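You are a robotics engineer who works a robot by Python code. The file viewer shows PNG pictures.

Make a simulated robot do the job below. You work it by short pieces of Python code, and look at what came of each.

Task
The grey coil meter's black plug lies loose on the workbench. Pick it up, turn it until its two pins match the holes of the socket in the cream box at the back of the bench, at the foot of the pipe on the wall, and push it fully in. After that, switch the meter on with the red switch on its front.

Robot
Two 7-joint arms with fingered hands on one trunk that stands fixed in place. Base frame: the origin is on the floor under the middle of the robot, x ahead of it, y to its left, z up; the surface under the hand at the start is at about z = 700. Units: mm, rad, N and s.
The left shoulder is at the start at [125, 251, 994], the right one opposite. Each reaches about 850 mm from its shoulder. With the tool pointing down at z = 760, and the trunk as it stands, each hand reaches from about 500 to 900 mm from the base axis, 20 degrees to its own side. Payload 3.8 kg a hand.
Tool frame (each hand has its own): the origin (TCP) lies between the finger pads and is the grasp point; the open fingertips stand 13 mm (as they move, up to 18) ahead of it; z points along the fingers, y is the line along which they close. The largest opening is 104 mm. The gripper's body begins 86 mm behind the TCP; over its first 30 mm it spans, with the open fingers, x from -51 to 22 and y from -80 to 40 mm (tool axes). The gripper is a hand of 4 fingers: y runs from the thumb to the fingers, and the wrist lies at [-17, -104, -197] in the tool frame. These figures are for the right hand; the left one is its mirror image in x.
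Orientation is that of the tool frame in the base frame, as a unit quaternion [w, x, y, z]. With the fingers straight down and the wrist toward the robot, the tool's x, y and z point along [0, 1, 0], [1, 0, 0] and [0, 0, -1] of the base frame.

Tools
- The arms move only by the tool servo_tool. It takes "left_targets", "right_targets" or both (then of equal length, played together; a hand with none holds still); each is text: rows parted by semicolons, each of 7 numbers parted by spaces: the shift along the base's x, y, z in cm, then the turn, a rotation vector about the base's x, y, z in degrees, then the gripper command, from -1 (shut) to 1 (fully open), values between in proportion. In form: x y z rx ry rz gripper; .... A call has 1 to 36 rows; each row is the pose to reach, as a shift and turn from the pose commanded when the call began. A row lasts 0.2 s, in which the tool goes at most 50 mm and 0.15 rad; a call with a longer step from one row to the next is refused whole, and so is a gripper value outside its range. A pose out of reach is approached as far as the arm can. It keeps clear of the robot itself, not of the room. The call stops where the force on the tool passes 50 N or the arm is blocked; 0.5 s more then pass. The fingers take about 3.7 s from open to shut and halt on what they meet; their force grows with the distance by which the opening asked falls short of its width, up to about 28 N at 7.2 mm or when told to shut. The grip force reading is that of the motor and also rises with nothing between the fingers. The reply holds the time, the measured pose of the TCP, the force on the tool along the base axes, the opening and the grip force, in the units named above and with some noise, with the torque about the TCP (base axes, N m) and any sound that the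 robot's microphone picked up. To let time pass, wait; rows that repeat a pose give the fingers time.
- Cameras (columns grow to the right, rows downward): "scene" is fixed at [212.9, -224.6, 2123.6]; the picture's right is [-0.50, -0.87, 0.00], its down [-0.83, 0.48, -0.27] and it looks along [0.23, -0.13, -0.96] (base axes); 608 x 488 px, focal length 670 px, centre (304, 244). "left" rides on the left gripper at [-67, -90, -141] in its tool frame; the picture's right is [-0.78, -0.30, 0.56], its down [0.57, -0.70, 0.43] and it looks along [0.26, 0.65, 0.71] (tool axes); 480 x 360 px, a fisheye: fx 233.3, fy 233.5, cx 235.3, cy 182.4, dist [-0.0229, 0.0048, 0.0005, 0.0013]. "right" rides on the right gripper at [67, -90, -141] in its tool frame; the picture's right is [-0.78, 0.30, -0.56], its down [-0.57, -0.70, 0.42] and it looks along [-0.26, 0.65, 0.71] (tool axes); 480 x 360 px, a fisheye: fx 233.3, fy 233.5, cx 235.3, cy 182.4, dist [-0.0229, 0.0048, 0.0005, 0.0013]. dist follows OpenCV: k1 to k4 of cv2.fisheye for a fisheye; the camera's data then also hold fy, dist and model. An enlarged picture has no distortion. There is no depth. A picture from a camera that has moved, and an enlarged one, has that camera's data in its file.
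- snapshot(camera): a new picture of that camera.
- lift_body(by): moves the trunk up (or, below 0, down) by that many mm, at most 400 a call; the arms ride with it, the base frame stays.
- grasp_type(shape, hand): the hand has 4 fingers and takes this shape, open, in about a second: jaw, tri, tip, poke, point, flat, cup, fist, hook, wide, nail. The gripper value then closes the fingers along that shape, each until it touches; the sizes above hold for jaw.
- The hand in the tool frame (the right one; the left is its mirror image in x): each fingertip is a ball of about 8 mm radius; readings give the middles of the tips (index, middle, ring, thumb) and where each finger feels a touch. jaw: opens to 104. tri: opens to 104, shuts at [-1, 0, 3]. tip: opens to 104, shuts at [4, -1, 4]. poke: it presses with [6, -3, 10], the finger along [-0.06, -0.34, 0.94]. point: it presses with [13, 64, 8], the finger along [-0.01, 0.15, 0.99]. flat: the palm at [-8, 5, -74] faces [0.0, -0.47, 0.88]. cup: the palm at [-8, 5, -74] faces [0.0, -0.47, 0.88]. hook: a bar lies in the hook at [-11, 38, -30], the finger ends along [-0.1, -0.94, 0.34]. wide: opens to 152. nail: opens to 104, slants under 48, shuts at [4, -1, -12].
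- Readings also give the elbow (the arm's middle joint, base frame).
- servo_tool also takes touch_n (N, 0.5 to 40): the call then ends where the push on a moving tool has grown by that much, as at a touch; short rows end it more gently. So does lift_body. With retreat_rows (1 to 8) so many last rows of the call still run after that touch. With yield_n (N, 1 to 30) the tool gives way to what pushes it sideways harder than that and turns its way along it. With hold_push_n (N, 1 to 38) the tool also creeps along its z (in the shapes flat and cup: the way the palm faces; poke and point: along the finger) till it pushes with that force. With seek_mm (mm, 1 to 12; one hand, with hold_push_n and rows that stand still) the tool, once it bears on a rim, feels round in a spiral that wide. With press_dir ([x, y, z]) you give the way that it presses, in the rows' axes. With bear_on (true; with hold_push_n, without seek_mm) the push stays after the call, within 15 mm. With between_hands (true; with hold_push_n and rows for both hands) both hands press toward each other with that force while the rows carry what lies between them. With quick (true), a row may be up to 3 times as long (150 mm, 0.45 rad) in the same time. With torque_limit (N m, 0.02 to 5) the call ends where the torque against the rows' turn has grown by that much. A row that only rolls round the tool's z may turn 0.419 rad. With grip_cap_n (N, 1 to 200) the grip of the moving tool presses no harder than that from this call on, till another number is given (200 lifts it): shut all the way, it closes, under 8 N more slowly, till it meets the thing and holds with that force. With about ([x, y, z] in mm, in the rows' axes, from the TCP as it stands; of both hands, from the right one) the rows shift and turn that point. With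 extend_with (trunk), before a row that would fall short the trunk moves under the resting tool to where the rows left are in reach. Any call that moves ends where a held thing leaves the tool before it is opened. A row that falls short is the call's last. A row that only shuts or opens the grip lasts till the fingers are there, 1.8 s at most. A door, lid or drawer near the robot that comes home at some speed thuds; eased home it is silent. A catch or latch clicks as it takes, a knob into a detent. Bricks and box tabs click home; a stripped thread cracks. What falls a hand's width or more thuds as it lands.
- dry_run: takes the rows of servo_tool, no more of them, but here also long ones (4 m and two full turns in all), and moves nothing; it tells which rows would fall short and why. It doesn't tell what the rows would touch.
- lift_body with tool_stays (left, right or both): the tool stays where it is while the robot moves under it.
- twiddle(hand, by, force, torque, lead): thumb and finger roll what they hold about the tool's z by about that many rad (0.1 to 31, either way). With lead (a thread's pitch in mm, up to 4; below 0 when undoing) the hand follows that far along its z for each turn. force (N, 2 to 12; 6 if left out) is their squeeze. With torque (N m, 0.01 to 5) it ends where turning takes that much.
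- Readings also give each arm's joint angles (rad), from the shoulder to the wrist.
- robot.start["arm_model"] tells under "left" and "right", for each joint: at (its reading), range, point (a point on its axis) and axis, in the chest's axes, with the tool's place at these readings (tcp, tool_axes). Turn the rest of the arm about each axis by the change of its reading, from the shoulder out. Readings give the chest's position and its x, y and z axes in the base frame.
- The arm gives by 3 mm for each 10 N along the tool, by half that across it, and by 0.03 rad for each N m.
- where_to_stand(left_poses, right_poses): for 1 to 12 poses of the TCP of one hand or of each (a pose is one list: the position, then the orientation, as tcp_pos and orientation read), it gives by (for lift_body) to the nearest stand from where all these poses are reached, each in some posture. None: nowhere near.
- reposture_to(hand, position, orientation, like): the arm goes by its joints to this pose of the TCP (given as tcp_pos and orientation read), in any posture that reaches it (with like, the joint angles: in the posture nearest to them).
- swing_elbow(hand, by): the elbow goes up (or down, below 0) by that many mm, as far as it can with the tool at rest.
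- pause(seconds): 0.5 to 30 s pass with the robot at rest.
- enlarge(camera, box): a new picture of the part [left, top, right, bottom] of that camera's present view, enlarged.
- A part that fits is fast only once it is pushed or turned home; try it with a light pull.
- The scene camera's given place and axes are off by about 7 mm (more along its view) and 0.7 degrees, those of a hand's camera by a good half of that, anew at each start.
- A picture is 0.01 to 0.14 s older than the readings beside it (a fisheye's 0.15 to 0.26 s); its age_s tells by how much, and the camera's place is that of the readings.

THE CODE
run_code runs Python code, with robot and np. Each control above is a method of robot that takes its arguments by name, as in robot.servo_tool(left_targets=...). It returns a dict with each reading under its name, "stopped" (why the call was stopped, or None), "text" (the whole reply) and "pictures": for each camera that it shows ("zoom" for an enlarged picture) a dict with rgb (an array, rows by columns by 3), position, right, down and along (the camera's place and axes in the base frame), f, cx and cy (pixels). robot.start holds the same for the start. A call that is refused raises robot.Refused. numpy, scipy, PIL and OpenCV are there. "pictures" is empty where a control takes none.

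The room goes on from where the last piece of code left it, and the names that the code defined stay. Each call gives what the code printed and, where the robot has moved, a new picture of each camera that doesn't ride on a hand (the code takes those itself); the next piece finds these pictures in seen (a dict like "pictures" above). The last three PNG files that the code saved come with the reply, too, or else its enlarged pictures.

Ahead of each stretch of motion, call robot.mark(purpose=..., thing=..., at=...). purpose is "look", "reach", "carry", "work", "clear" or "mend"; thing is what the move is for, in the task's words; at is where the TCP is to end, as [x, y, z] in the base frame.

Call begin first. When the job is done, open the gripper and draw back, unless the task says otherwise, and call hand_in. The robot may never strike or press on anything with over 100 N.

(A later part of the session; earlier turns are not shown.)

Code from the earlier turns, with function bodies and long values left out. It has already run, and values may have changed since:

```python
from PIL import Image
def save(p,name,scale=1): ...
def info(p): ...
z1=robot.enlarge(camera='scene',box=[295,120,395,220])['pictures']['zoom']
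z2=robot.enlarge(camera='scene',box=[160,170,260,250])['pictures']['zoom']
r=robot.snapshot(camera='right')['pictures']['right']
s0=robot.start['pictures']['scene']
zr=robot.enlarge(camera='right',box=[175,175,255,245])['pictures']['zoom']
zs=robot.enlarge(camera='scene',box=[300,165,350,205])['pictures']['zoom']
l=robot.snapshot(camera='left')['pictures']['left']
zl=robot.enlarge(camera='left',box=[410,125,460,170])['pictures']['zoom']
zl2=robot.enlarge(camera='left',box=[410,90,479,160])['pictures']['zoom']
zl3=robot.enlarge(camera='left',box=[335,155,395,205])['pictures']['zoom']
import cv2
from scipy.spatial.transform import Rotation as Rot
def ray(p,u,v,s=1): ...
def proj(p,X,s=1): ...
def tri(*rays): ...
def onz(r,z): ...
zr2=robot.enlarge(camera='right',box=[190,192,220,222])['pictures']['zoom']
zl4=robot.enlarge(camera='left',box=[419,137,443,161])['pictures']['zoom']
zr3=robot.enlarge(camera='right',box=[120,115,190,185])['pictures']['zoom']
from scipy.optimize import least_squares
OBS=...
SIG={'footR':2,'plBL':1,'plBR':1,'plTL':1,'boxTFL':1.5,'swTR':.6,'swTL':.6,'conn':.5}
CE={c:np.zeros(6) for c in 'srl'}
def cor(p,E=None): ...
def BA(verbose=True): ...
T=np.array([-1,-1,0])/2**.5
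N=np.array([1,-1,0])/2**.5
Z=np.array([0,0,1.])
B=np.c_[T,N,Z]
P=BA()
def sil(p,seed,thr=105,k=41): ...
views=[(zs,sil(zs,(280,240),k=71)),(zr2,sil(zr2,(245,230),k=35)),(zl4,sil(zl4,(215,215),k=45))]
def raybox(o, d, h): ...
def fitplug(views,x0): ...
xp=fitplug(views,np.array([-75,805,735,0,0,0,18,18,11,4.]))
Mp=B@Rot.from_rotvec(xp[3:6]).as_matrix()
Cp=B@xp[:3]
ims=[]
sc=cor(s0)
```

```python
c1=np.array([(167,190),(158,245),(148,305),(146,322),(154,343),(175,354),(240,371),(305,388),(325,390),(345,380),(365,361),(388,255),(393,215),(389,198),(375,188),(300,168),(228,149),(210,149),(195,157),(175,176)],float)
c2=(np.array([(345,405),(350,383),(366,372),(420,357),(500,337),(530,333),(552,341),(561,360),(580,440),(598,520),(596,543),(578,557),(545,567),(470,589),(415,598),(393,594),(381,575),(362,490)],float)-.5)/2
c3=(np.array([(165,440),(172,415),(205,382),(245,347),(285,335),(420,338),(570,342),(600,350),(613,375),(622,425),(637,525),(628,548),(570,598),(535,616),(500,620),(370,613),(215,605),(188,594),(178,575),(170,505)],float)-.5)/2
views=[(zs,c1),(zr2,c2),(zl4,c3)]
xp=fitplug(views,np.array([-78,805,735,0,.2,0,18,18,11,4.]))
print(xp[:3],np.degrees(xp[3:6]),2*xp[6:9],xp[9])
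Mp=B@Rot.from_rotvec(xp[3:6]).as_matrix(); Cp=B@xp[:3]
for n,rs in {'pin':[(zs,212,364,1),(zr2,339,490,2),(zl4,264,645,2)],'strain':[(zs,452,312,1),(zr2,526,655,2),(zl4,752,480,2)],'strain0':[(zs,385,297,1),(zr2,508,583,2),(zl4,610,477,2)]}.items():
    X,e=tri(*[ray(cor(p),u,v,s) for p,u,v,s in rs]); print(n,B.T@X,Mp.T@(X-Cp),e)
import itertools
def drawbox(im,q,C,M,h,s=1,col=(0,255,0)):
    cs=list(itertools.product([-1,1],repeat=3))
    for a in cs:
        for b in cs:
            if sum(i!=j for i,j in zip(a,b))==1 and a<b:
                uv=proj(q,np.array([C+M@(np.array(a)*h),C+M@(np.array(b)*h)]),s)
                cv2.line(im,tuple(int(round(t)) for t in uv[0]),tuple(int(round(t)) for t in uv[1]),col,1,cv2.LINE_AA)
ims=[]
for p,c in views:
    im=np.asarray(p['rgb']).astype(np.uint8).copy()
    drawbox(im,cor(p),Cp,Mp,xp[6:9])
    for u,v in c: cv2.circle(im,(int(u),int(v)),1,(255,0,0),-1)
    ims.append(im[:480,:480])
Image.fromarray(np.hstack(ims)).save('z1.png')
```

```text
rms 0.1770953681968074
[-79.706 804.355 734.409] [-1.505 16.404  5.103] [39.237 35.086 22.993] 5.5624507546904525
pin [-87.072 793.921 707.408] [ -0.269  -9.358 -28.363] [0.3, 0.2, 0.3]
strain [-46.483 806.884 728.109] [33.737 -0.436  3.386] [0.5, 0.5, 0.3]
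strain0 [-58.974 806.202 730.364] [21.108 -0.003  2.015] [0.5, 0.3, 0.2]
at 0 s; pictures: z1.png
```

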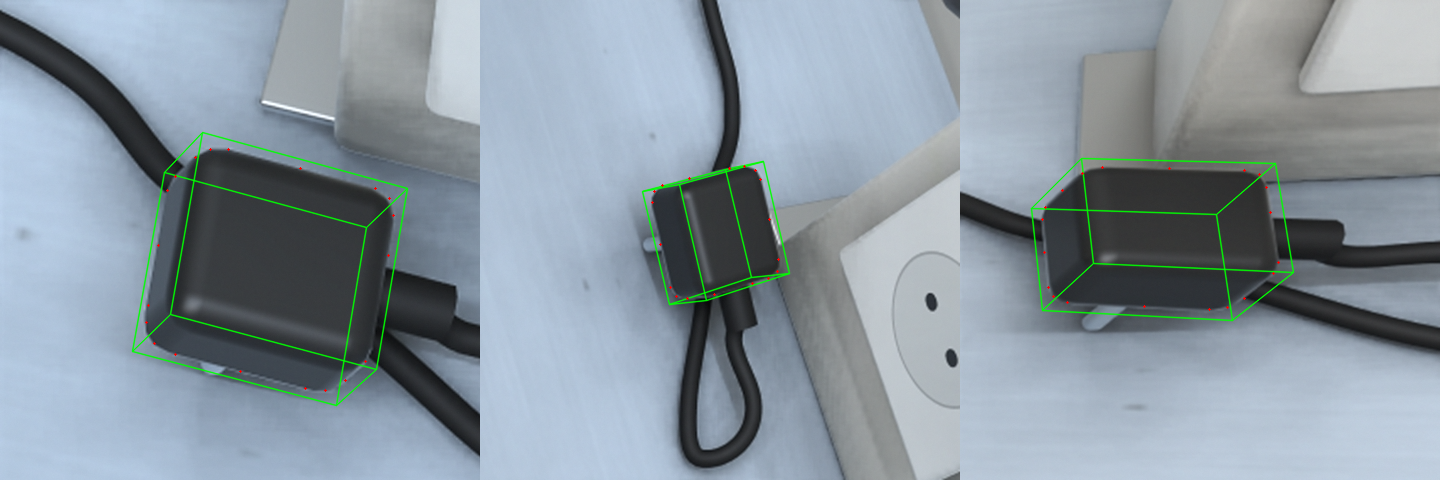

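```python
def q2M(q): return Rot.from_quat([q[1],q[2],q[3],q[0]]).as_matrix()
def M2q(M): q=Rot.from_matrix(M).as_quat(); return [float(q[3]),float(q[0]),float(q[1]),float(q[2])]
def Rd(ax,deg): return Rot.from_euler(ax,deg,degrees=True).as_matrix()
M0=np.array([[-1,0,0],[0,1,0],[0,0,-1.]])
def Mg(yaw,pitch,lean): return B@Rd('z',yaw)@Rd('x',pitch)@Rd('y',-lean)@M0
last=robot.start
def pose(res=None):
    res=res or last
    return np.array(res['right_tcp_pos'],float),q2M(res['right_orientation'])
cmd=pose(); cmd_g=1.0
def rows_for(poses,gs,frm=None):
    p0,R0=frm or cmd
    return ';'.join(' '.join('%.3f'%a for a in np.r_[(p-p0)/10,np.degrees(Rot.from_matrix(M@R0.T).as_rotvec()),g]) for (p,M),g in zip(poses,gs))
def ease(n): t=np.arange(1,n+1)/n; return t*t*(3-2*t)
def slerp(A,Bm,s): return Rot.from_rotvec(s*Rot.from_matrix(Bm@A.T).as_rotvec()).as_matrix()@A
def bez(pts,s):
    pts=[np.array(p,float) for p in pts]
    while len(pts)>1: pts=[a*(1-s)+b*s for a,b in zip(pts[:-1],pts[1:])]
    return pts[0]
def path(p1,M1,n,via=(),g1=None,frm=None):
    p0,R0=frm or cmd; g1=cmd_g if g1 is None else g1
    S=ease(n)
    return [(bez([p0,*via,p1],s),slerp(R0,M1,s)) for s in S],[cmd_g+(g1-cmd_g)*min(1,(i+1)/max(1,n-1)) for i in range(n)]
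def report(res):
    p,M=pose(res)
    print('t',res['t'],'stopped',res['stopped'],'uvz',B.T@p,'F uvz',B.T@np.array(res['right_wrist_force']),'Tq',B.T@np.array(res['right_torque']),'open',res['right_opening'],'grip',res['right_gripper_force'])
    print('\n'.join(x for x in res['text'].split('\n') if not x.startswith(('left_','t:','right_wrist_force:','right_torque','right_opening','right_gripper_force','chest axes'))))
def go(poses,gs,**kw):
    global last,cmd,cmd_g
    last=robot.servo_tool(right_targets=rows_for(poses,gs),**kw)
    cmd=poses[-1] if (last['stopped'] is None and not any(k in kw for k in('hold_push_n','yield_n'))) else pose(); cmd_g=gs[-1]
    report(last); p,M=pose(); print('err to aim',B.T@(p-poses[-1][0]),B.T@np.degrees(Rot.from_matrix(M@poses[-1][1].T).as_rotvec()))
    return last
Mpre=Mg(22,8,20); ppre=B@np.array([-112,778,795.])
print(B.T@Mpre)
ps,gs=path(ppre,Mpre,17,via=[B@np.array([-110,730,900.])],g1=-0.05)
print(robot.dry_run(right_targets=rows_for(ps,gs))['text'])
Mins_plug=np.c_[-Z,T,-N]
Mrel=Rd('y',-36)@M0
Mins=Mins_plug@Mrel; pins=B@np.array([-18,790,799.])
print(robot.dry_run(right_targets=rows_for([(ppre,Mpre),(Cp,Mpre),(B@np.array([-90,760,790.]),Mpre),(pins-30*N,Mins),(pins+30*N,Mins)],[0]*5))['text'])
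zh=robot.enlarge(camera='scene',box=[325,190,425,270])['pictures']['zoom']; save(zh,'z1.png')
zh2=robot.enlarge(camera='right',box=[215,110,345,220])['pictures']['zoom']; save(zh2,'z2.png',2)
```

```text
[[-0.889 -0.371  0.268]
 [-0.308  0.918  0.249]
 [-0.339  0.139 -0.931]]
every row is in reach
right fingertips at the last pose, as now bent (base frame): [[687.0, -483.0, 796.0], [679.0, -504.0, 803.0], [668.0, -522.0, 815.0], [574.0, -447.0, 785.0]]
right hand would fall short: row 4, 5 (row 4: joint 1, 7 at its end (1 is at the shoulder); short by 15.0 mm and 0.471 rad; another posture of the arm reaches the last pose; with extend_with the robot looks for a place from which the rows are in reach)
right fingertips at the last pose, as now bent (base frame): [[557.0, -614.0, 807.0], [547.0, -606.0, 787.0], [536.0, -593.0, 770.0], [635.0, -524.0, 798.0]]
at 0 s; pictures: scene, z1.png, z2.png
```

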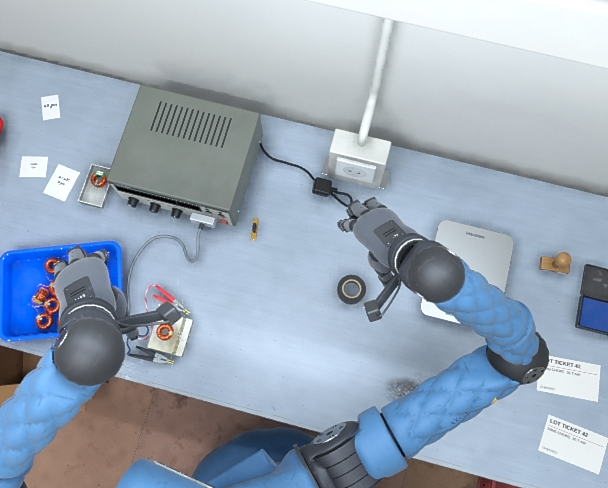

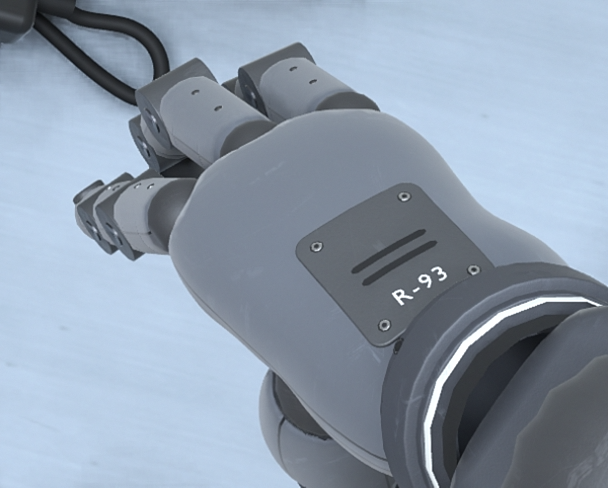

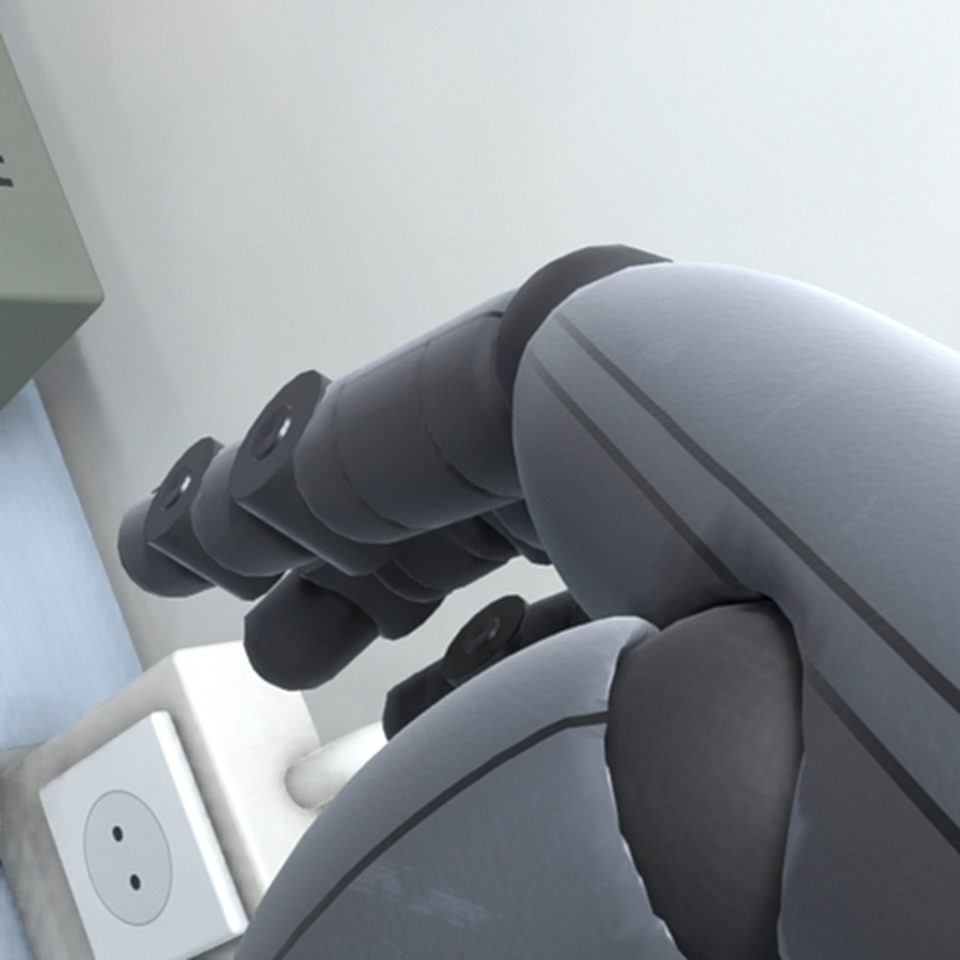

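```python
AM=robot.start['arm_model']['right']
at=np.array(AM['at']);RG=np.array(AM['range']);PT=np.array(AM['point']);AX=np.array(AM['axis']);AX/=np.linalg.norm(AX,axis=1)[:,None]
def chest(res=None):
    res=res or last
    return np.array(res['chest position']),np.array(res['chest axes']).T
def rod(a,t):
    K=np.array([[0,-a[2],a[1]],[a[2],0,-a[0]],[-a[1],a[0],0]]); return np.eye(3)+np.sin(t)*K+(1-np.cos(t))*K@K
def fk(q,ch=None):
    t,R=ch or chest(); t=t.astype(float).copy(); pts=[];axs=[]
    for i in range(7):
        pts.append(R@PT[i]+t);axs.append(R@AX[i]); Ri=rod(AX[i],q[i]-at[i]); t=t+R@(PT[i]-Ri@PT[i]); R=R@Ri
    return R@np.array(AM['tcp'])+t,R@np.array(AM['tool_axes']).T,np.array(pts),np.array(axs)
def ik(p,M,q,ch=None,it=60):
    q=np.array(q,float)
    for _ in range(it):
        P_,R,pts,axs=fk(q,ch)
        e=np.r_[(p-P_)/300,Rot.from_matrix(M@R.T).as_rotvec()]
        if np.linalg.norm(e)<1e-3: break
        J=np.vstack([np.cross(axs,P_-pts).T/300,axs.T])
        dq=J.T@np.linalg.solve(J@J.T+1e-3*np.eye(6),e)
        lim=((q<=RG[:,0]+.02)&(dq<0))|((q>=RG[:,1]-.02)&(dq>0))
        if lim.any(): J[:,lim]=0; dq=J.T@np.linalg.solve(J@J.T+1e-3*np.eye(6),e)
        q=np.clip(q+dq*min(1,.5/max(1e-9,np.abs(dq).max())),RG[:,0]+.02,RG[:,1]-.02)
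    return q,np.linalg.norm(e)
q0=np.array(last['right_joint angles']); print(fk(q0)[0])
rng=np.random.default_rng(0)
def sols(p,M,n=80,ch=None):
    out=[]
    for _ in range(n):
        q,e=ik(p,M,rng.uniform(RG[:,0],RG[:,1]),ch)
        if e<2e-3 and all(np.abs(q-o).max()>.3 for o in out): out.append(q)
    out.sort(key=lambda q:(np.sign(q[5]),q[0]))
    for q in out: pts=fk(q,ch)[2]; print(q.round(2),'elbow',(B.T@pts[3]).round(),'wrist',(B.T@pts[5]).round())
    return out
print('grasp');sols(Cp,Mpre)
print('ins');sols(pins+30*N,Mins)
def follow(q,wps,n=12,frm=None):
    a=frm or cmd
    for b in wps:
        for s in np.arange(1,n+1)/n: q,e=ik(a[0]+(b[0]-a[0])*s,slerp(a[1],b[1],s),q)
        a=b; print(q.round(2),round(e,3),'elbow',(B.T@fk(q)[2][3]).round())
    return q
follow(q0,[(ppre,Mpre),(Cp,Mpre),(B@np.array([-90,760,790.]),Mpre),(pins-30*N,Mins),(pins+30*N,Mins)]);
```

```text
[ 385.237 -442.577 1099.506]
grasp
[-1.13  1.95  1.11  1.76  0.66 -1.19  1.2 ] elbow [ 190.  572. 1002.] wrist [-79. 665. 909.]
[-0.71  2.14  0.5   1.76  0.77 -1.    1.44] elbow [ 154.  572. 1072.] wrist [-79. 665. 908.]
[-0.57  2.55  0.01  1.76  0.82 -0.67  1.86] elbow [  61.  549. 1146.] wrist [-79. 665. 908.]
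[ 0.75  0.78 -0.19  1.76  0.17 -1.53  0.45] elbow [155. 515. 798.] wrist [-79. 665. 908.]
[ 0.78  0.25  0.29  1.76 -0.25 -1.51 -0.13] elbow [ 29. 448. 733.] wrist [-79. 665. 909.]
[ 0.92 -0.06  0.59  1.76 -0.49 -1.37 -0.48] elbow [-64. 412. 748.] wrist [-79. 665. 909.]
[ 1.77  1.21 -1.72  1.76  0.62 -1.24  1.12] elbow [197. 570. 976.] wrist [-79. 665. 908.]
[ 2.14 -0.3   2.2   1.76 -0.69 -0.45 -1.88] elbow [-180.  431. 1065.] wrist [-79. 665. 908.]
[ 2.18  1.14 -2.26  1.76  0.7  -1.13  1.27] elbow [ 182.  574. 1024.] wrist [-79. 665. 908.]
[ 2.28 -0.18  2.41  1.76 -0.43 -0.34 -2.33] elbow [-150.  452. 1106.] wrist [-79. 665. 908.]
[-0.71  2.14  0.49  1.76 -2.38  1.   -1.7 ] elbow [ 154.  572. 1073.] wrist [-79. 664. 909.]
[-0.57  2.55  0.01  1.76 -2.32  0.67 -1.28] elbow [  61.  549. 1146.] wrist [-79. 665. 908.]
[0.8  0.18 0.35 1.76 2.84 1.49 2.94] elbow [ 10. 440. 732.] wrist [-79. 664. 908.]
[ 0.82  0.94 -0.4   1.76 -2.84  1.49 -2.52] elbow [180. 533. 836.] wrist [-79. 665. 908.]
[ 0.95 -0.1   0.64  1.76  2.63  1.35  2.62] elbow [-77. 408. 754.] wrist [-79. 665. 908.]
[ 1.26 -0.36  1.08  1.76  2.43  1.1   2.25] elbow [-162.  388.  830.] wrist [-79. 664. 908.]
[ 1.53  1.21 -1.42  1.76 -2.57  1.29 -2.1 ] elbow [200. 566. 952.] wrist [-79. 665. 908.]
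[ 2.29 -0.17  2.41  1.76  2.72  0.34  0.8 ] elbow [-150.  452. 1107.] wrist [-79. 665. 908.]
[ 2.37  1.05 -2.55  1.76 -2.39  1.04 -1.75] elbow [ 164.  573. 1058.] wrist [-79. 665. 908.]
ins
[-1.13  2.09  1.08  1.72  0.73 -1.88 -2.92] elbow [ 149.  583. 1007.] wrist [-122.  651.  901.]
[-0.82  2.25  0.6   1.72  0.97 -1.69 -2.75] elbow [ 115.  579. 1067.] wrist [-123.  651.  901.]
[-0.66  2.54  0.18  1.72  1.24 -1.38 -2.59] elbow [  48.  557. 1128.] wrist [-123.  651.  901.]
[ 0.78  0.31  0.09  1.72 -0.84 -1.8   2.09] elbow [ 39. 459. 738.] wrist [-122.  651.  901.]
[ 0.95 -0.17  0.57  1.72 -1.28 -1.32  1.83] elbow [-92. 392. 756.] wrist [-122.  651.  901.]
[ 1.14 -0.38  0.89  1.72 -1.5  -1.03  1.77] elbow [-154.  370.  805.] wrist [-122.  651.  901.]
[ 1.93  1.07 -1.95  1.72  0.68 -1.91 -2.95] elbow [153. 582. 995.] wrist [-122.  651.  901.]
[ 2.29  0.92 -2.48  1.72  0.94 -1.72 -2.77] elbow [ 121.  580. 1059.] wrist [-123.  651.  901.]
[ 2.32 -0.19  2.54  1.72  2.03 -0.52 -2.65] elbow [-153.  444. 1114.] wrist [-123.  651.  901.]
[-1.13  2.09  1.08  1.72 -2.41  1.88  0.23] elbow [ 149.  583. 1007.] wrist [-122.  651.  901.]
[-0.73  2.36  0.4   1.72 -2.06  1.57  0.47] elbow [  90.  572. 1096.] wrist [-122.  651.  901.]
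[ 0.78  0.47 -0.05  1.72  2.48  1.92 -0.92] elbow [ 76. 483. 754.] wrist [-122.  651.  901.]
[ 0.86  0.01  0.38  1.72  2.02  1.52 -1.24] elbow [-41. 415. 737.] wrist [-122.  651.  901.]
[ 1.03 -0.28  0.72  1.72  1.76  1.18 -1.35] elbow [-123.  379.  776.] wrist [-122.  651.  901.]
[ 1.71  1.1  -1.67  1.72 -2.58  1.97  0.09] elbow [161. 580. 966.] wrist [-122.  651.  901.]
[ 2.12  1.02 -2.23  1.72 -2.34  1.83  0.28] elbow [ 141.  583. 1026.] wrist [-122.  651.  901.]
[ 2.15 -0.37  2.26  1.72 -0.48  0.32  0.03] elbow [-192.  410. 1063.] wrist [-122.  651.  901.]
[ 2.32  0.9  -2.54  1.72 -2.17  1.69  0.4 ] elbow [ 116.  579. 1067.] wrist [-122.  651.  901.]
[ 2.32 -0.19  2.55  1.72 -1.12  0.52  0.49] elbow [-152.  444. 1115.] wrist [-122.  651.  901.]
[-0.56  2.23  0.49  1.84  0.92 -1.09  1.41] 0.0 elbow [ 141.  562. 1111.]
[-0.69  2.17  0.45  1.76  0.77 -0.98  1.47] 0.0 elbow [ 149.  571. 1079.]
[-0.51  2.15  0.45  1.95  0.86 -1.14  1.43] 0.0 elbow [ 167.  558. 1106.]
[-1.13  1.91  1.31  1.9   0.71 -1.99  2.98] 0.315 elbow [ 202.  568. 1006.]
[-1.13  2.01  1.25  1.66  0.71 -1.85  2.98] 0.24 elbow [ 173.  577. 1009.]
at 0 s; pictures: none, as the robot has not moved
```

```python
def sols2(p,M,ch,n=50):
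    out=[]
    for _ in range(n):
        q,e=ik(p,M,np.array([.6,.8,0,1.3,0,-1.3,1.5])+rng.normal(size=7)*[.5,.6,.8,.2,.8,.3,.9],ch)
        if e<2e-3 and q[5]<0 and q[6]>-1 and all(np.abs(q-o).max()>.35 for o in out): out.append(q)
    out.sort(key=lambda q:q[6])
    for q in out: pts=fk(q,ch)[2]; print(q.round(2),'elbow',(B.T@pts[3]).round())
for dz,x,pit in [(100,108,16),(100,30,5),(150,108,5),(150,0,0)]:
    ch=(np.array([x,0,1000.+dz]),Rd('y',pit)); print('==',dz,x,pit)
    sols2(pins+30*N,Mins,ch)
print(robot.where_to_stand(right_poses=[list(Cp)+M2q(Mpre),list(pins+30*N)+M2q(Mins)]))
```

```text
== 100 108 16
[ 0.99 -0.35  0.93  1.57 -1.51 -0.93  2.02] elbow [-127.  354.  869.]
[ 0.78 -0.13  0.55  1.57 -1.24 -1.25  2.09] elbow [-55. 371. 823.]
[ 0.65  0.2   0.17  1.57 -0.91 -1.58  2.27] elbow [ 36. 414. 811.]
[ 0.68  0.6  -0.28  1.57 -0.45 -1.85  2.61] elbow [119. 481. 855.]
[ 0.82  0.82 -0.64  1.57 -0.11 -1.93  2.88] elbow [147. 522. 906.]
== 100 30 5
[ 0.79 -0.04  0.52  1.17 -1.32 -1.25  2.29] elbow [-18. 373. 867.]
[ 1.02 -0.26  1.07  1.16 -1.82 -0.91  2.29] elbow [-85. 355. 918.]
[ 0.71  0.24  0.05  1.16 -0.88 -1.53  2.44] elbow [ 52. 412. 860.]
[ 0.75  0.47 -0.35  1.17 -0.51 -1.69  2.63] elbow [ 98. 450. 883.]
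[ 1.    0.73 -1.02  1.16  0.07 -1.77  2.98] elbow [130. 499. 951.]
== 150 108 5
[ 0.73 -0.32  0.94  1.45 -1.54 -0.89  2.18] elbow [-111.  352.  906.]
[ 0.51 -0.07  0.49  1.45 -1.2  -1.24  2.26] elbow [-28. 370. 862.]
[ 0.41  0.3   0.03  1.45 -0.79 -1.59  2.49] elbow [ 67. 423. 864.]
[ 0.47  0.61 -0.38  1.45 -0.39 -1.78  2.77] elbow [123. 480. 906.]
== 150 0 0
[ 0.84 -0.01  0.66  0.77 -1.54 -1.13  2.57] elbow [ -7. 380. 949.]
[ 0.96 -0.12  1.1   0.77 -1.99 -0.95  2.61] elbow [-38. 374. 975.]
[ 0.76  0.17  0.13  0.77 -1.04 -1.34  2.63] elbow [ 37. 401. 938.]
[ 0.8   0.39 -0.46  0.77 -0.49 -1.5   2.81] elbow [ 76. 434. 955.]
[ 0.91  0.52 -0.93  0.77 -0.09 -1.55  2.97] elbow [ 91. 458. 983.]
{'stopped': None, 'text': 'by: 0.0', 'by': 0.0, 'pictures': {}}
at 0 s; pictures: scene
```

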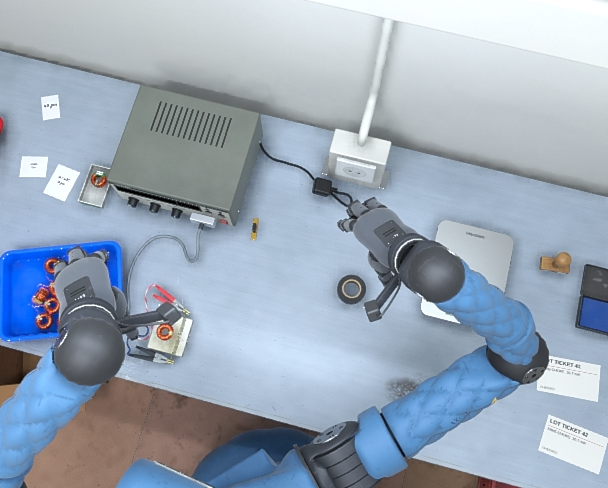

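```python
robot.mark(purpose='reach',thing='black plug',at=[float(a) for a in Cp])
last=robot.lift_body(by=100,tool_stays='both'); print(last['text'])
last=robot.grasp_type(shape='tri',hand='right'); report(last)
cmd=pose(); q0=np.array(last['right_joint angles']); print(fk(q0)[0],cmd[0])
print('pre');sols2(ppre,Mpre,chest())
print('ins');sols2(pins+30*N,Mins,chest())
print(robot.dry_run(right_targets=rows_for([(ppre,Mpre),(Cp,Mpre),(B@np.array([-90,760,790.]),Mpre),(pins-30*N,Mins),(pins+30*N,Mins)],[0]*5))['text'])
r1=robot.snapshot(camera='right')['pictures']['right']; save(r1,'r.png',2)
```

```text
t: 2.2
left_tcp_pos: [490.9, -81.5, 1218.9]
left_orientation: [-0.001, 0.707, 0.707, 0.0]
left_wrist_force: [0.0, 0.0, 0.9]
left_torque: [0.02, 0.02, 0.0]
left_opening: 103.7
left_gripper_force: 0.0
left_shape: jaw
left_fingertips: [[-12.6, 59.1, 2.4], [11.1, 60.2, 4.1], [35.6, 59.6, -0.2], [0.2, -59.6, 0.2]]
left_joint angles: [2.393, -0.051, -1.312, 1.241, -1.656, 1.815, -1.861]
left_elbow: [336.5, 204.1, 1292.6]
right_tcp_pos: [387.8, -444.9, 1100.7]
right_orientation: [-0.001, 0.707, 0.707, 0.0]
right_wrist_force: [-1.1, -0.5, -0.2]
right_torque: [0.01, 0.02, 0.04]
right_opening: 103.6
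right_gripper_force: 0.0
right_shape: jaw
right_fingertips: [[11.7, 58.1, 2.4], [-11.4, 60.8, 3.5], [-35.2, 59.9, -0.1], [-0.3, -60.7, 0.9]]
right_joint angles: [0.375, 1.445, 0.675, 2.136, 1.595, -1.82, 0.501]
right_elbow: [111.0, -573.1, 1075.0]
trunk travel left (down, up): [-249.0, 507.0]
chest position: [69.2, -2.0, 1098.7]
chest axes: [[0.984, 0.0002, -0.1781], [0.0, 1.0, 0.0012], [0.1781, -0.0012, 0.984]]
t 3.1 stopped None uvz [  40.447  588.737 1101.   ] F uvz [ 0.566 -0.141  0.3  ] Tq [ 0.035 -0.021  0.01 ] open 104.1 grip 0.0
right_tcp_pos: [387.7, -444.9, 1101.0]
right_orientation: [-0.001, 0.707, 0.707, 0.0]
right_shape: tri
right_fingertips: [[11.7, 58.1, 2.4], [-11.4, 60.8, 3.5], [-30.2, -7.3, -52.1], [-0.3, -60.7, 0.9]]
right_joint angles: [0.375, 1.445, 0.675, 2.136, 1.595, -1.82, 0.503]
right_elbow: [111.0, -573.1, 1075.0]
trunk travel left (down, up): [-249.0, 507.0]
chest position: [69.2, -2.0, 1098.7]
[ 386.265 -444.164 1099.339] [ 387.7 -444.9 1101. ]
pre
[ 0.85 -0.18  0.6   1.59 -0.62 -1.19 -0.38] elbow [-66. 365. 857.]
[ 0.71  0.15  0.22  1.59 -0.37 -1.38 -0.03] elbow [ 23. 408. 833.]
[ 0.71  0.58 -0.25  1.59 -0.01 -1.47  0.43] elbow [120. 476. 872.]
[ 0.87  0.83 -0.65  1.59  0.23 -1.43  0.73] elbow [159. 516. 931.]
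[ 1.12  0.97 -1.06  1.59  0.39 -1.37  0.95] elbow [171. 539. 985.]
[ 1.42  1.02 -1.49  1.59  0.52 -1.28  1.12] elbow [ 169.  553. 1032.]
[ 1.94  0.92 -2.25  1.59  0.71 -1.09  1.41] elbow [ 138.  561. 1115.]
[-1.    2.38  0.52  1.59  0.82 -0.94  1.59] elbow [ 101.  555. 1162.]
ins
[ 0.86 -0.21  0.73  1.39 -1.45 -1.1   2.14] elbow [-72. 359. 859.]
[ 0.71  0.05  0.33  1.39 -1.11 -1.41  2.24] elbow [  2. 389. 830.]
[ 0.72  0.57 -0.37  1.39 -0.43 -1.81  2.64] elbow [116. 473. 870.]
[ 0.96  0.82 -0.92  1.39  0.04 -1.87  2.98] elbow [144. 521. 936.]
every row is in reach
right fingertips at the last pose, as now bent (base frame): [[557.0, -614.0, 807.0], [547.0, -606.0, 788.0], [555.0, -519.0, 805.0], [635.0, -524.0, 798.0]]
at 3 s; pictures: scene, r.png
```

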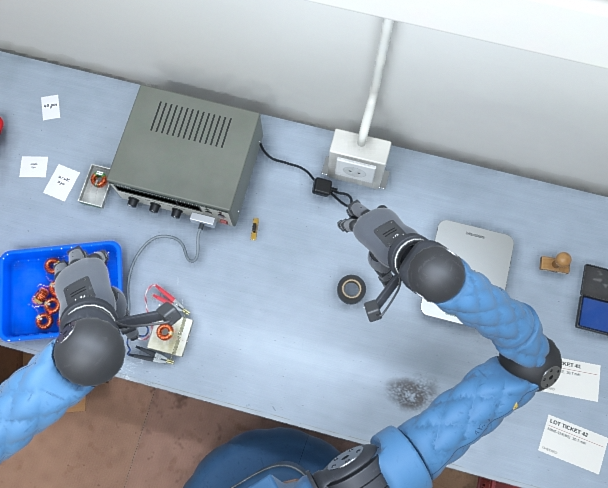

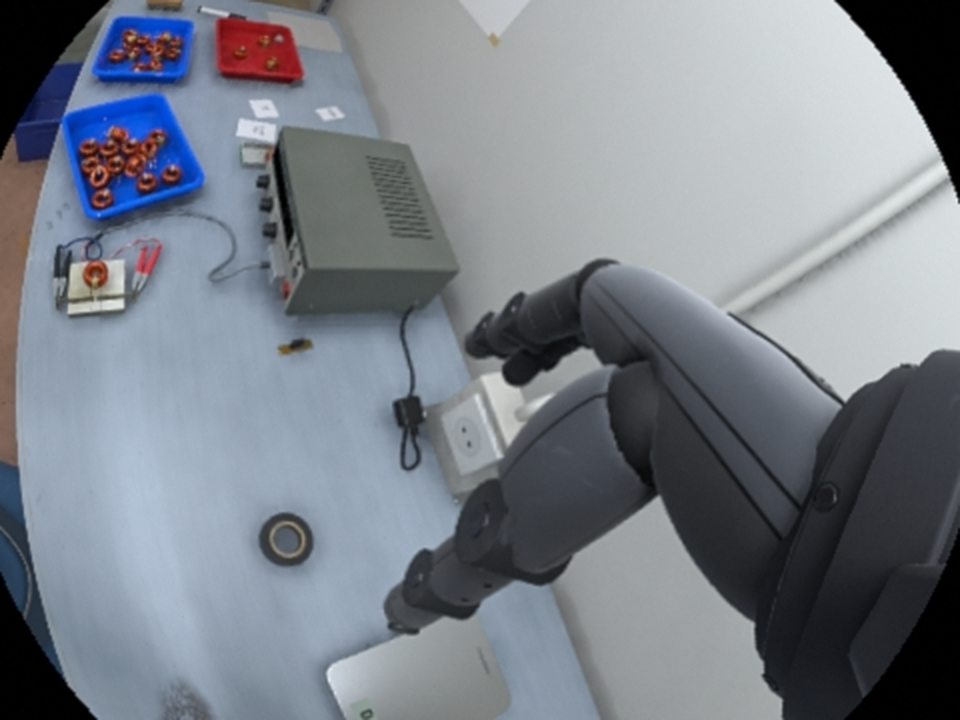

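```python
pmid=B@np.array([-105,745,880.])
qm,e=ik(pmid,Mpre,[0.72,0.6,-0.15,1.8,0.05,-1.7,0.45]); print(qm,e)
for s in np.linspace(0,1,9):
    p,M,pts,_=fk(q0+(qm-q0)*s); print((B.T@p).round(),(B.T@M[:,2]).round(2),(B.T@pts[3]).round())
```

```text
[ 0.787  0.612 -0.219  1.811  0.043 -1.738  0.373] 1.3748362607009795e-05
[  41.  587. 1099.] [-0. -0. -1.] [ 326.  486. 1076.]
[  40.  630. 1071.] [-0.03  0.01 -1.  ] [ 314.  491. 1043.]
[  36.  667. 1038.] [-0.03  0.02 -1.  ] [ 298.  495. 1011.]
[  27.  697. 1002.] [-0.02  0.03 -1.  ] [276. 498. 983.]
[ 12. 719. 966.] [ 0.02  0.05 -1.  ] [251. 500. 957.]
[ -8. 735. 934.] [ 0.07  0.08 -0.99] [222. 501. 934.]
[-35. 744. 907.] [ 0.14  0.12 -0.98] [190. 499. 915.]
[-68. 748. 889.] [ 0.2   0.17 -0.96] [155. 496. 901.]
[-105.  745.  880.] [ 0.27  0.25 -0.93] [119. 491. 890.]
at 3 s; pictures: none, as the robot has not moved
```

```python
robot.mark(purpose='reach',thing='black plug',at=[float(a) for a in pmid])
last=robot.reposture_to(hand='right',position=[float(a) for a in pmid],orientation=M2q(Mpre),like=[float(a) for a in qm]); report(last)
cmd=(pmid,Mpre); print(pose()[0]-pmid, np.degrees(Rot.from_matrix(pose()[1]@Mpre.T).as_rotvec()))
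def snap(c='right'):
    p=robot.snapshot(camera=c)['pictures'][c]; p['cam']=c[0]; return p
def zoom(c,box):
    p=robot.enlarge(camera=c,box=[int(round(b)) for b in box])['pictures']['zoom']; p['cam']=c[0]; return p
def zoomat(c,X,half):
    p=snap(c); u,v=proj(cor(p),X)[0]; H,W=p['rgb'].shape[:2]
    return zoom(c,[max(0,u-half),max(0,v-half),min(W,u+half),min(H,v+half)])
r2=snap(); save(r2,'r.png',2)
a1=zoomat('right',Cp,45); save(a1,'z1.png',2)
a2=zoomat('right',P['yBL']+[0,0,25],50); save(a2,'z2.png',2)
```

```text
t 6.6 stopped None uvz [-105.43   744.371  879.7  ] F uvz [-0.495  0.212  0.4  ] Tq [-0.014  0.014  0.02 ] open 103.9 grip 0.0
right_tcp_pos: [600.9, -451.8, 879.7]
right_orientation: [0.152, 0.826, 0.533, -0.106]
right_shape: tri
right_fingertips: [[11.7, 58.1, 2.4], [-11.4, 60.8, 3.5], [-30.5, -7.2, -54.5], [-0.3, -60.7, 0.9]]
right_joint angles: [0.785, 0.667, -0.271, 1.819, 0.093, -1.726, 0.436]
right_elbow: [256.8, -442.0, 901.2]
trunk travel left (down, up): [-249.0, 507.0]
chest position: [68.1, -0.9, 1103.1]
[-0.141  0.748 -0.3  ] [0.13  0.018 0.075]
at 7 s; pictures: scene, r.png, z1.png, z2.png
```

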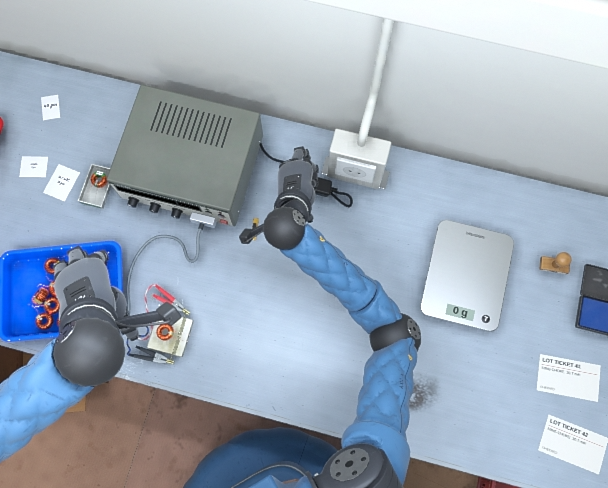

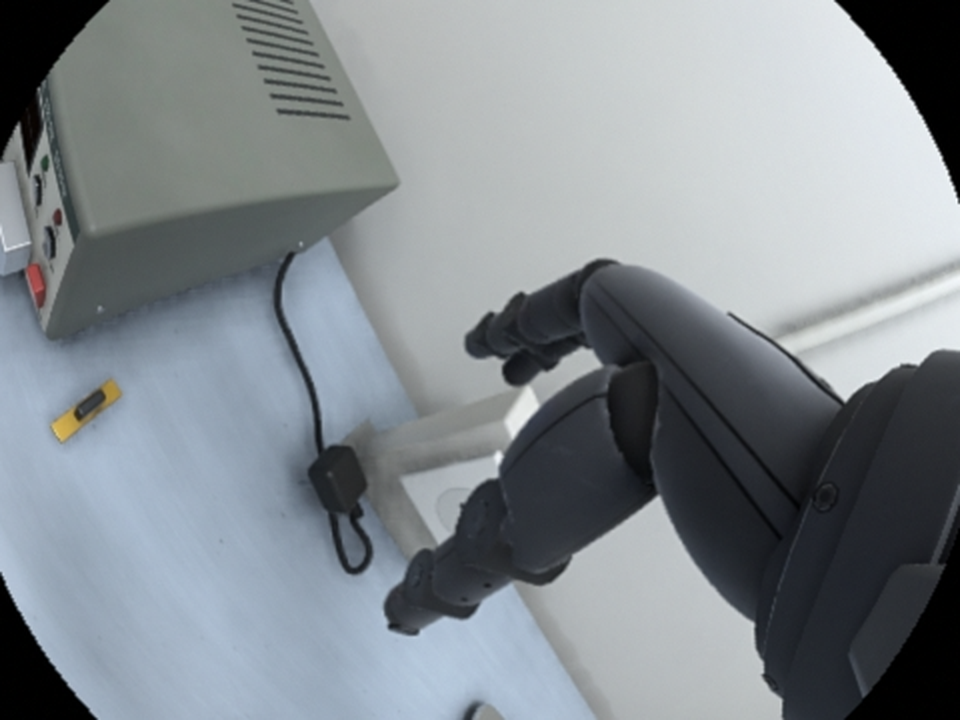

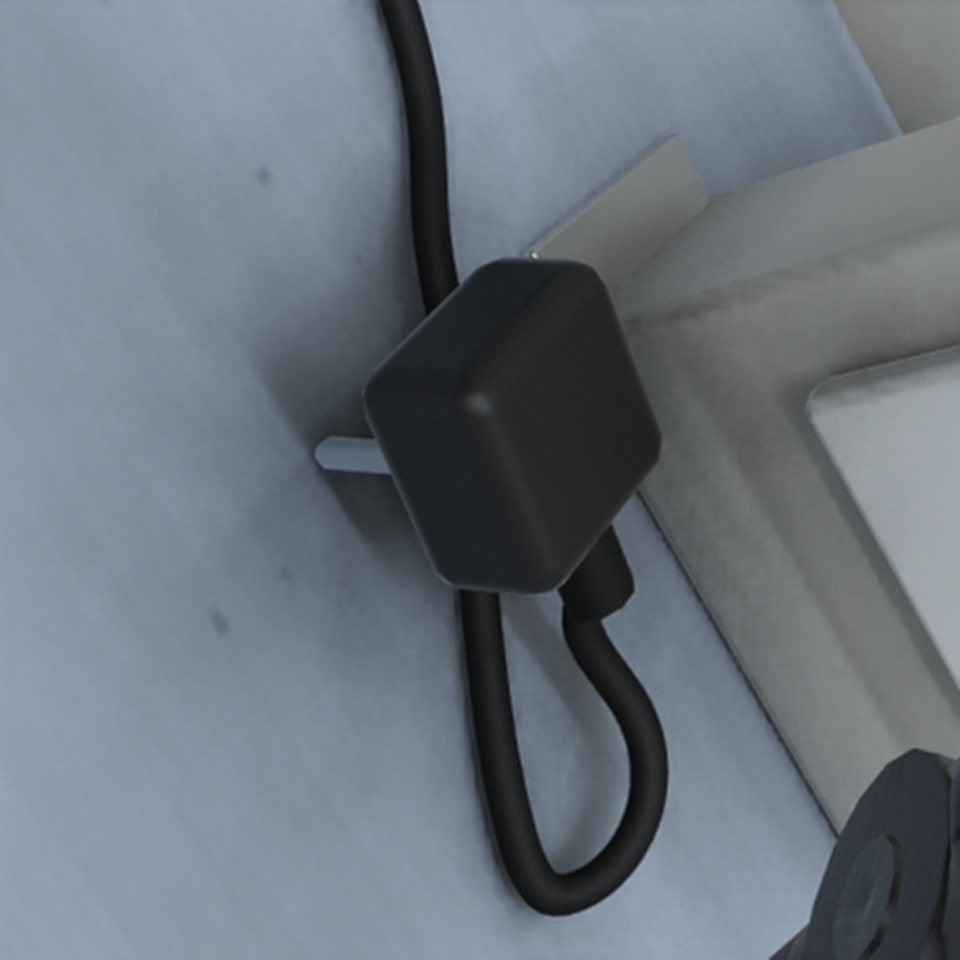

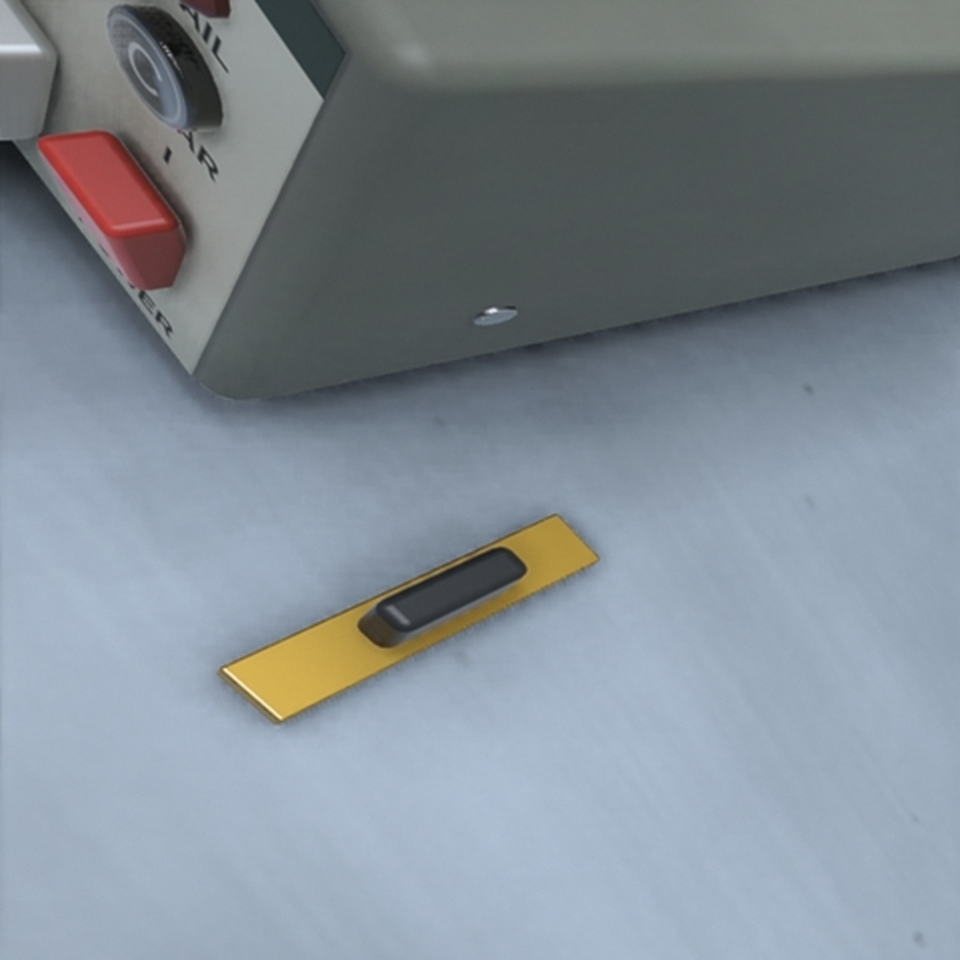

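```python
OBS['spA'].append((a1,264,176,2));OBS['spB'].append((a1,219,621,2));OBS['plBL'].append((a1,811,397,2))
OBS['screw'].append((a2,495,315,2));OBS['yFL'].append((a2,223,669,2));OBS['yFR'].append((a2,282,719,2));OBS['yBR'].append((a2,598,558,2));OBS['yBL'].append((a2,557,515,2))
OBS['swTR'].append((a2,110,233,2));OBS['swTL'].append((a2,41,142,2))
OBS['pin']=[(zs,212,364,1),(zr2,339,490,2),(zl4,264,645,2),(a1,332,453,2)]; SIG['pin']=.7
OBS['spC']=[(zr3,751,701,2),(a2,808,388,2),(zl3,804,242,2),(z2,587,143,1)]
for n in('yFL','yFR','yBR','yBL'): SIG[n]=.6
P=BA()
c4=(np.array([(366,385),(400,348),(470,275),(500,259),(550,259),(585,264),(602,282),(630,355),(660,430),(658,460),(630,503),(575,572),(552,590),(520,593),(452,586),(435,568),(405,500),(366,415)],float)-.5)/2
views=[(zs,c1),(zr2,c2),(zl4,c3),(a1,c4)]
xp=fitplug(views,xp); print(xp[:3],np.degrees(xp[3:6]),2*xp[6:9],xp[9])
Mp=B@Rot.from_rotvec(xp[3:6]).as_matrix(); Cp=B@xp[:3]; print(Mp.T@(P['pin']-Cp))
```

```text
s [ 2.158  3.156 -4.546] [-0.395  0.122  0.172]
r [2.127 0.218 1.507] [-0.239 -0.061 -0.026]
l [-0.809  0.701  0.183] [0.018 0.075 0.094]
holeL [ 607.505 -571.524  794.631] uvz [-25.442 833.699 794.631] sd [1.6 1.3 2.3] [0.2, 0.1, 0.3, 0.0]
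holeR [ 594.16  -585.047  794.624] uvz [ -6.444 833.825 794.624] sd [1.6 1.3 2.3] [0.1, 0.1, 0.1, 0.0]
spA [ 663.729 -485.553  699.811] uvz [-125.99   812.665  699.811] sd [1.6 1.6 2.2] [0.3, 0.3, 0.1, 0.4]
spB [ 598.267 -490.359  699.78 ] uvz [-76.302 769.775 699.78 ] sd [1.6 1.5 2.2] [0.3, 0.0, 0.3, 0.4]
footR [ 567.425 -630.483  705.344] uvz [ 44.588 847.049 705.344] sd [2.8 3.3 6.4] [0.5, 0.4, 0.5]
screw [ 666.849 -328.118  738.95 ] uvz [-239.519  703.548  738.95 ] sd [1.7 1.8 2.5] [0.2, 0.1, 0.1, 0.2]
gled [ 681.713 -269.082  802.415] uvz [-291.774  672.313  802.415] sd [1.7 1.8 2.4] [0.1, 0.2, 0.2]
rled [ 662.046 -288.902  802.371] uvz [-263.853  672.422  802.371] sd [1.7 1.8 2.4] [0.1, 0.2, 0.1]
yFL [ 608.299 -322.812  702.015] uvz [-201.87   658.395  702.015] sd [1.7 1.8 2.4] [0.4, 0.3, 0.3, 0.4]
yFR [ 601.704 -331.922  702.132] uvz [-190.765  660.173  702.132] sd [1.8 1.8 2.9] [0.3, 0.5, 0.4, 0.3]
yBR [ 641.228 -361.607  702.039] uvz [-197.722  709.112  702.039] sd [1.7 1.7 2.4] [0.3, 0.4, 0.3, 0.2]
yBL [ 647.437 -352.342  703.384] uvz [-208.664  706.951  703.384] sd [1.8 1.8 2.9] [0.4, 0.1, 0.1, 0.1]
conn [ 663.572 -265.265  752.571] uvz [-281.645  656.787  752.571] sd [1.8 1.8 2.7] [0.2, 0.1, 0.1]
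swTR [ 651.024 -290.827  755.268] uvz [-254.698  665.989  755.268] sd [1.8 1.8 2.7] [0.4, 0.3, 0.2, 0.1]
swTL [ 660.74  -281.449  754.074] uvz [-268.199  666.229  754.074] sd [1.9 1.8 2.7] [0.7, 0.5, 0.4, 0.1]
plBL [ 631.176 -551.459  753.851] uvz [-56.368 836.25  753.851] sd [1.8 1.7 2.6] [0.4, 0.4, 0.2, 0.3]
plBR [ 573.493 -609.626  753.372] uvz [ 25.549 836.591 753.372] sd [2.  1.9 3.6] [0.2, 0.6, 0.7]
plTL [ 631.826 -551.647  832.925] uvz [-56.695 836.841 832.925] sd [2.  1.8 3.1] [0.4, 0.2, 0.3]
boxTFL [ 650.402 -545.043  846.057] uvz [-74.5   845.308 846.057] sd [2.4 2.2 3.8] [0.1, 0.2, 0.3]
pin [ 623.693 -502.789  702.059] uvz [-85.492 796.543 702.059] sd [1.7 1.6 2.6] [0.2, 0.3, 0.4, 0.3]
spC [ 696.142 -385.965  700.151] uvz [-219.329  765.165  700.151] sd [1.8 1.8 2.5] [0.1, 0.2, 0.2, 0.3]
rms 0.2453884669962624
[-78.099 807.137 729.099] [-2.111 16.014  4.959] [39.556 35.308 23.439] 5.646627586315618
[ -0.438  -9.222 -28.51 ]
at 7 s; pictures: none, as the robot has not moved
```

```python
ppre=B@np.array([-108,795,765.])
robot.mark(purpose='reach',thing='black plug',at=[float(a) for a in ppre])
ps,gs=path(ppre,Mpre,10,via=[B@np.array([-120,780,810.])],g1=-0.04)
go(ps,gs)
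r3=snap(); save(r3,'r.png',2)
b1=zoom('right',[160,125,320,285]); save(b1,'z1.png',2)
b2=zoomat('scene',B@np.array([-100,815,780.]),40); b3=zoomat('left',B@np.array([-100,815,780.]),25)
def cat(ps_,name,s=1):
    ims=[np.asarray(p['rgb'] if isinstance(p,dict) else p).astype(np.uint8) for p in ps_]
    ims=[cv2.resize(i,None,fx=s,fy=s,interpolation=cv2.INTER_CUBIC) for i in ims]; H=max(i.shape[0] for i in ims)
    print([i.shape for i in ims]); Image.fromarray(np.hstack([np.pad(i,((0,H-i.shape[0]),(0,0),(0,0))) for i in ims])).save(name)
cat([b2,b3],'z2.png',1.5)
```

```text
t 9.1 stopped None uvz [-106.632  794.647  763.9  ] F uvz [1.061 0.636 0.9  ] Tq [0.014 0.028 0.   ] open 48.8 grip 0.0
right_tcp_pos: [637.3, -486.5, 763.9]
right_orientation: [0.152, 0.826, 0.533, -0.106]
right_shape: tri
right_fingertips: [[9.7, 33.6, 4.4], [-10.8, 31.4, 3.1], [-30.5, -7.2, -54.5], [-0.3, -32.2, 3.4]]
right_joint angles: [0.703, 0.609, -0.304, 1.485, 0.01, -1.342, 0.492]
right_elbow: [245.8, -425.3, 876.4]
right joints allow a turn about the tool's z of: [1.571, -1.745]
trunk travel left (down, up): [-249.0, 507.0]
chest position: [68.2, -0.9, 1103.1]
err to aim [ 1.368 -0.353 -1.1  ] [-0.104  0.079  0.075]
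[(732, 912, 3), (720, 720, 3)]
at 9 s; pictures: scene, r.png, z1.png, z2.png
```

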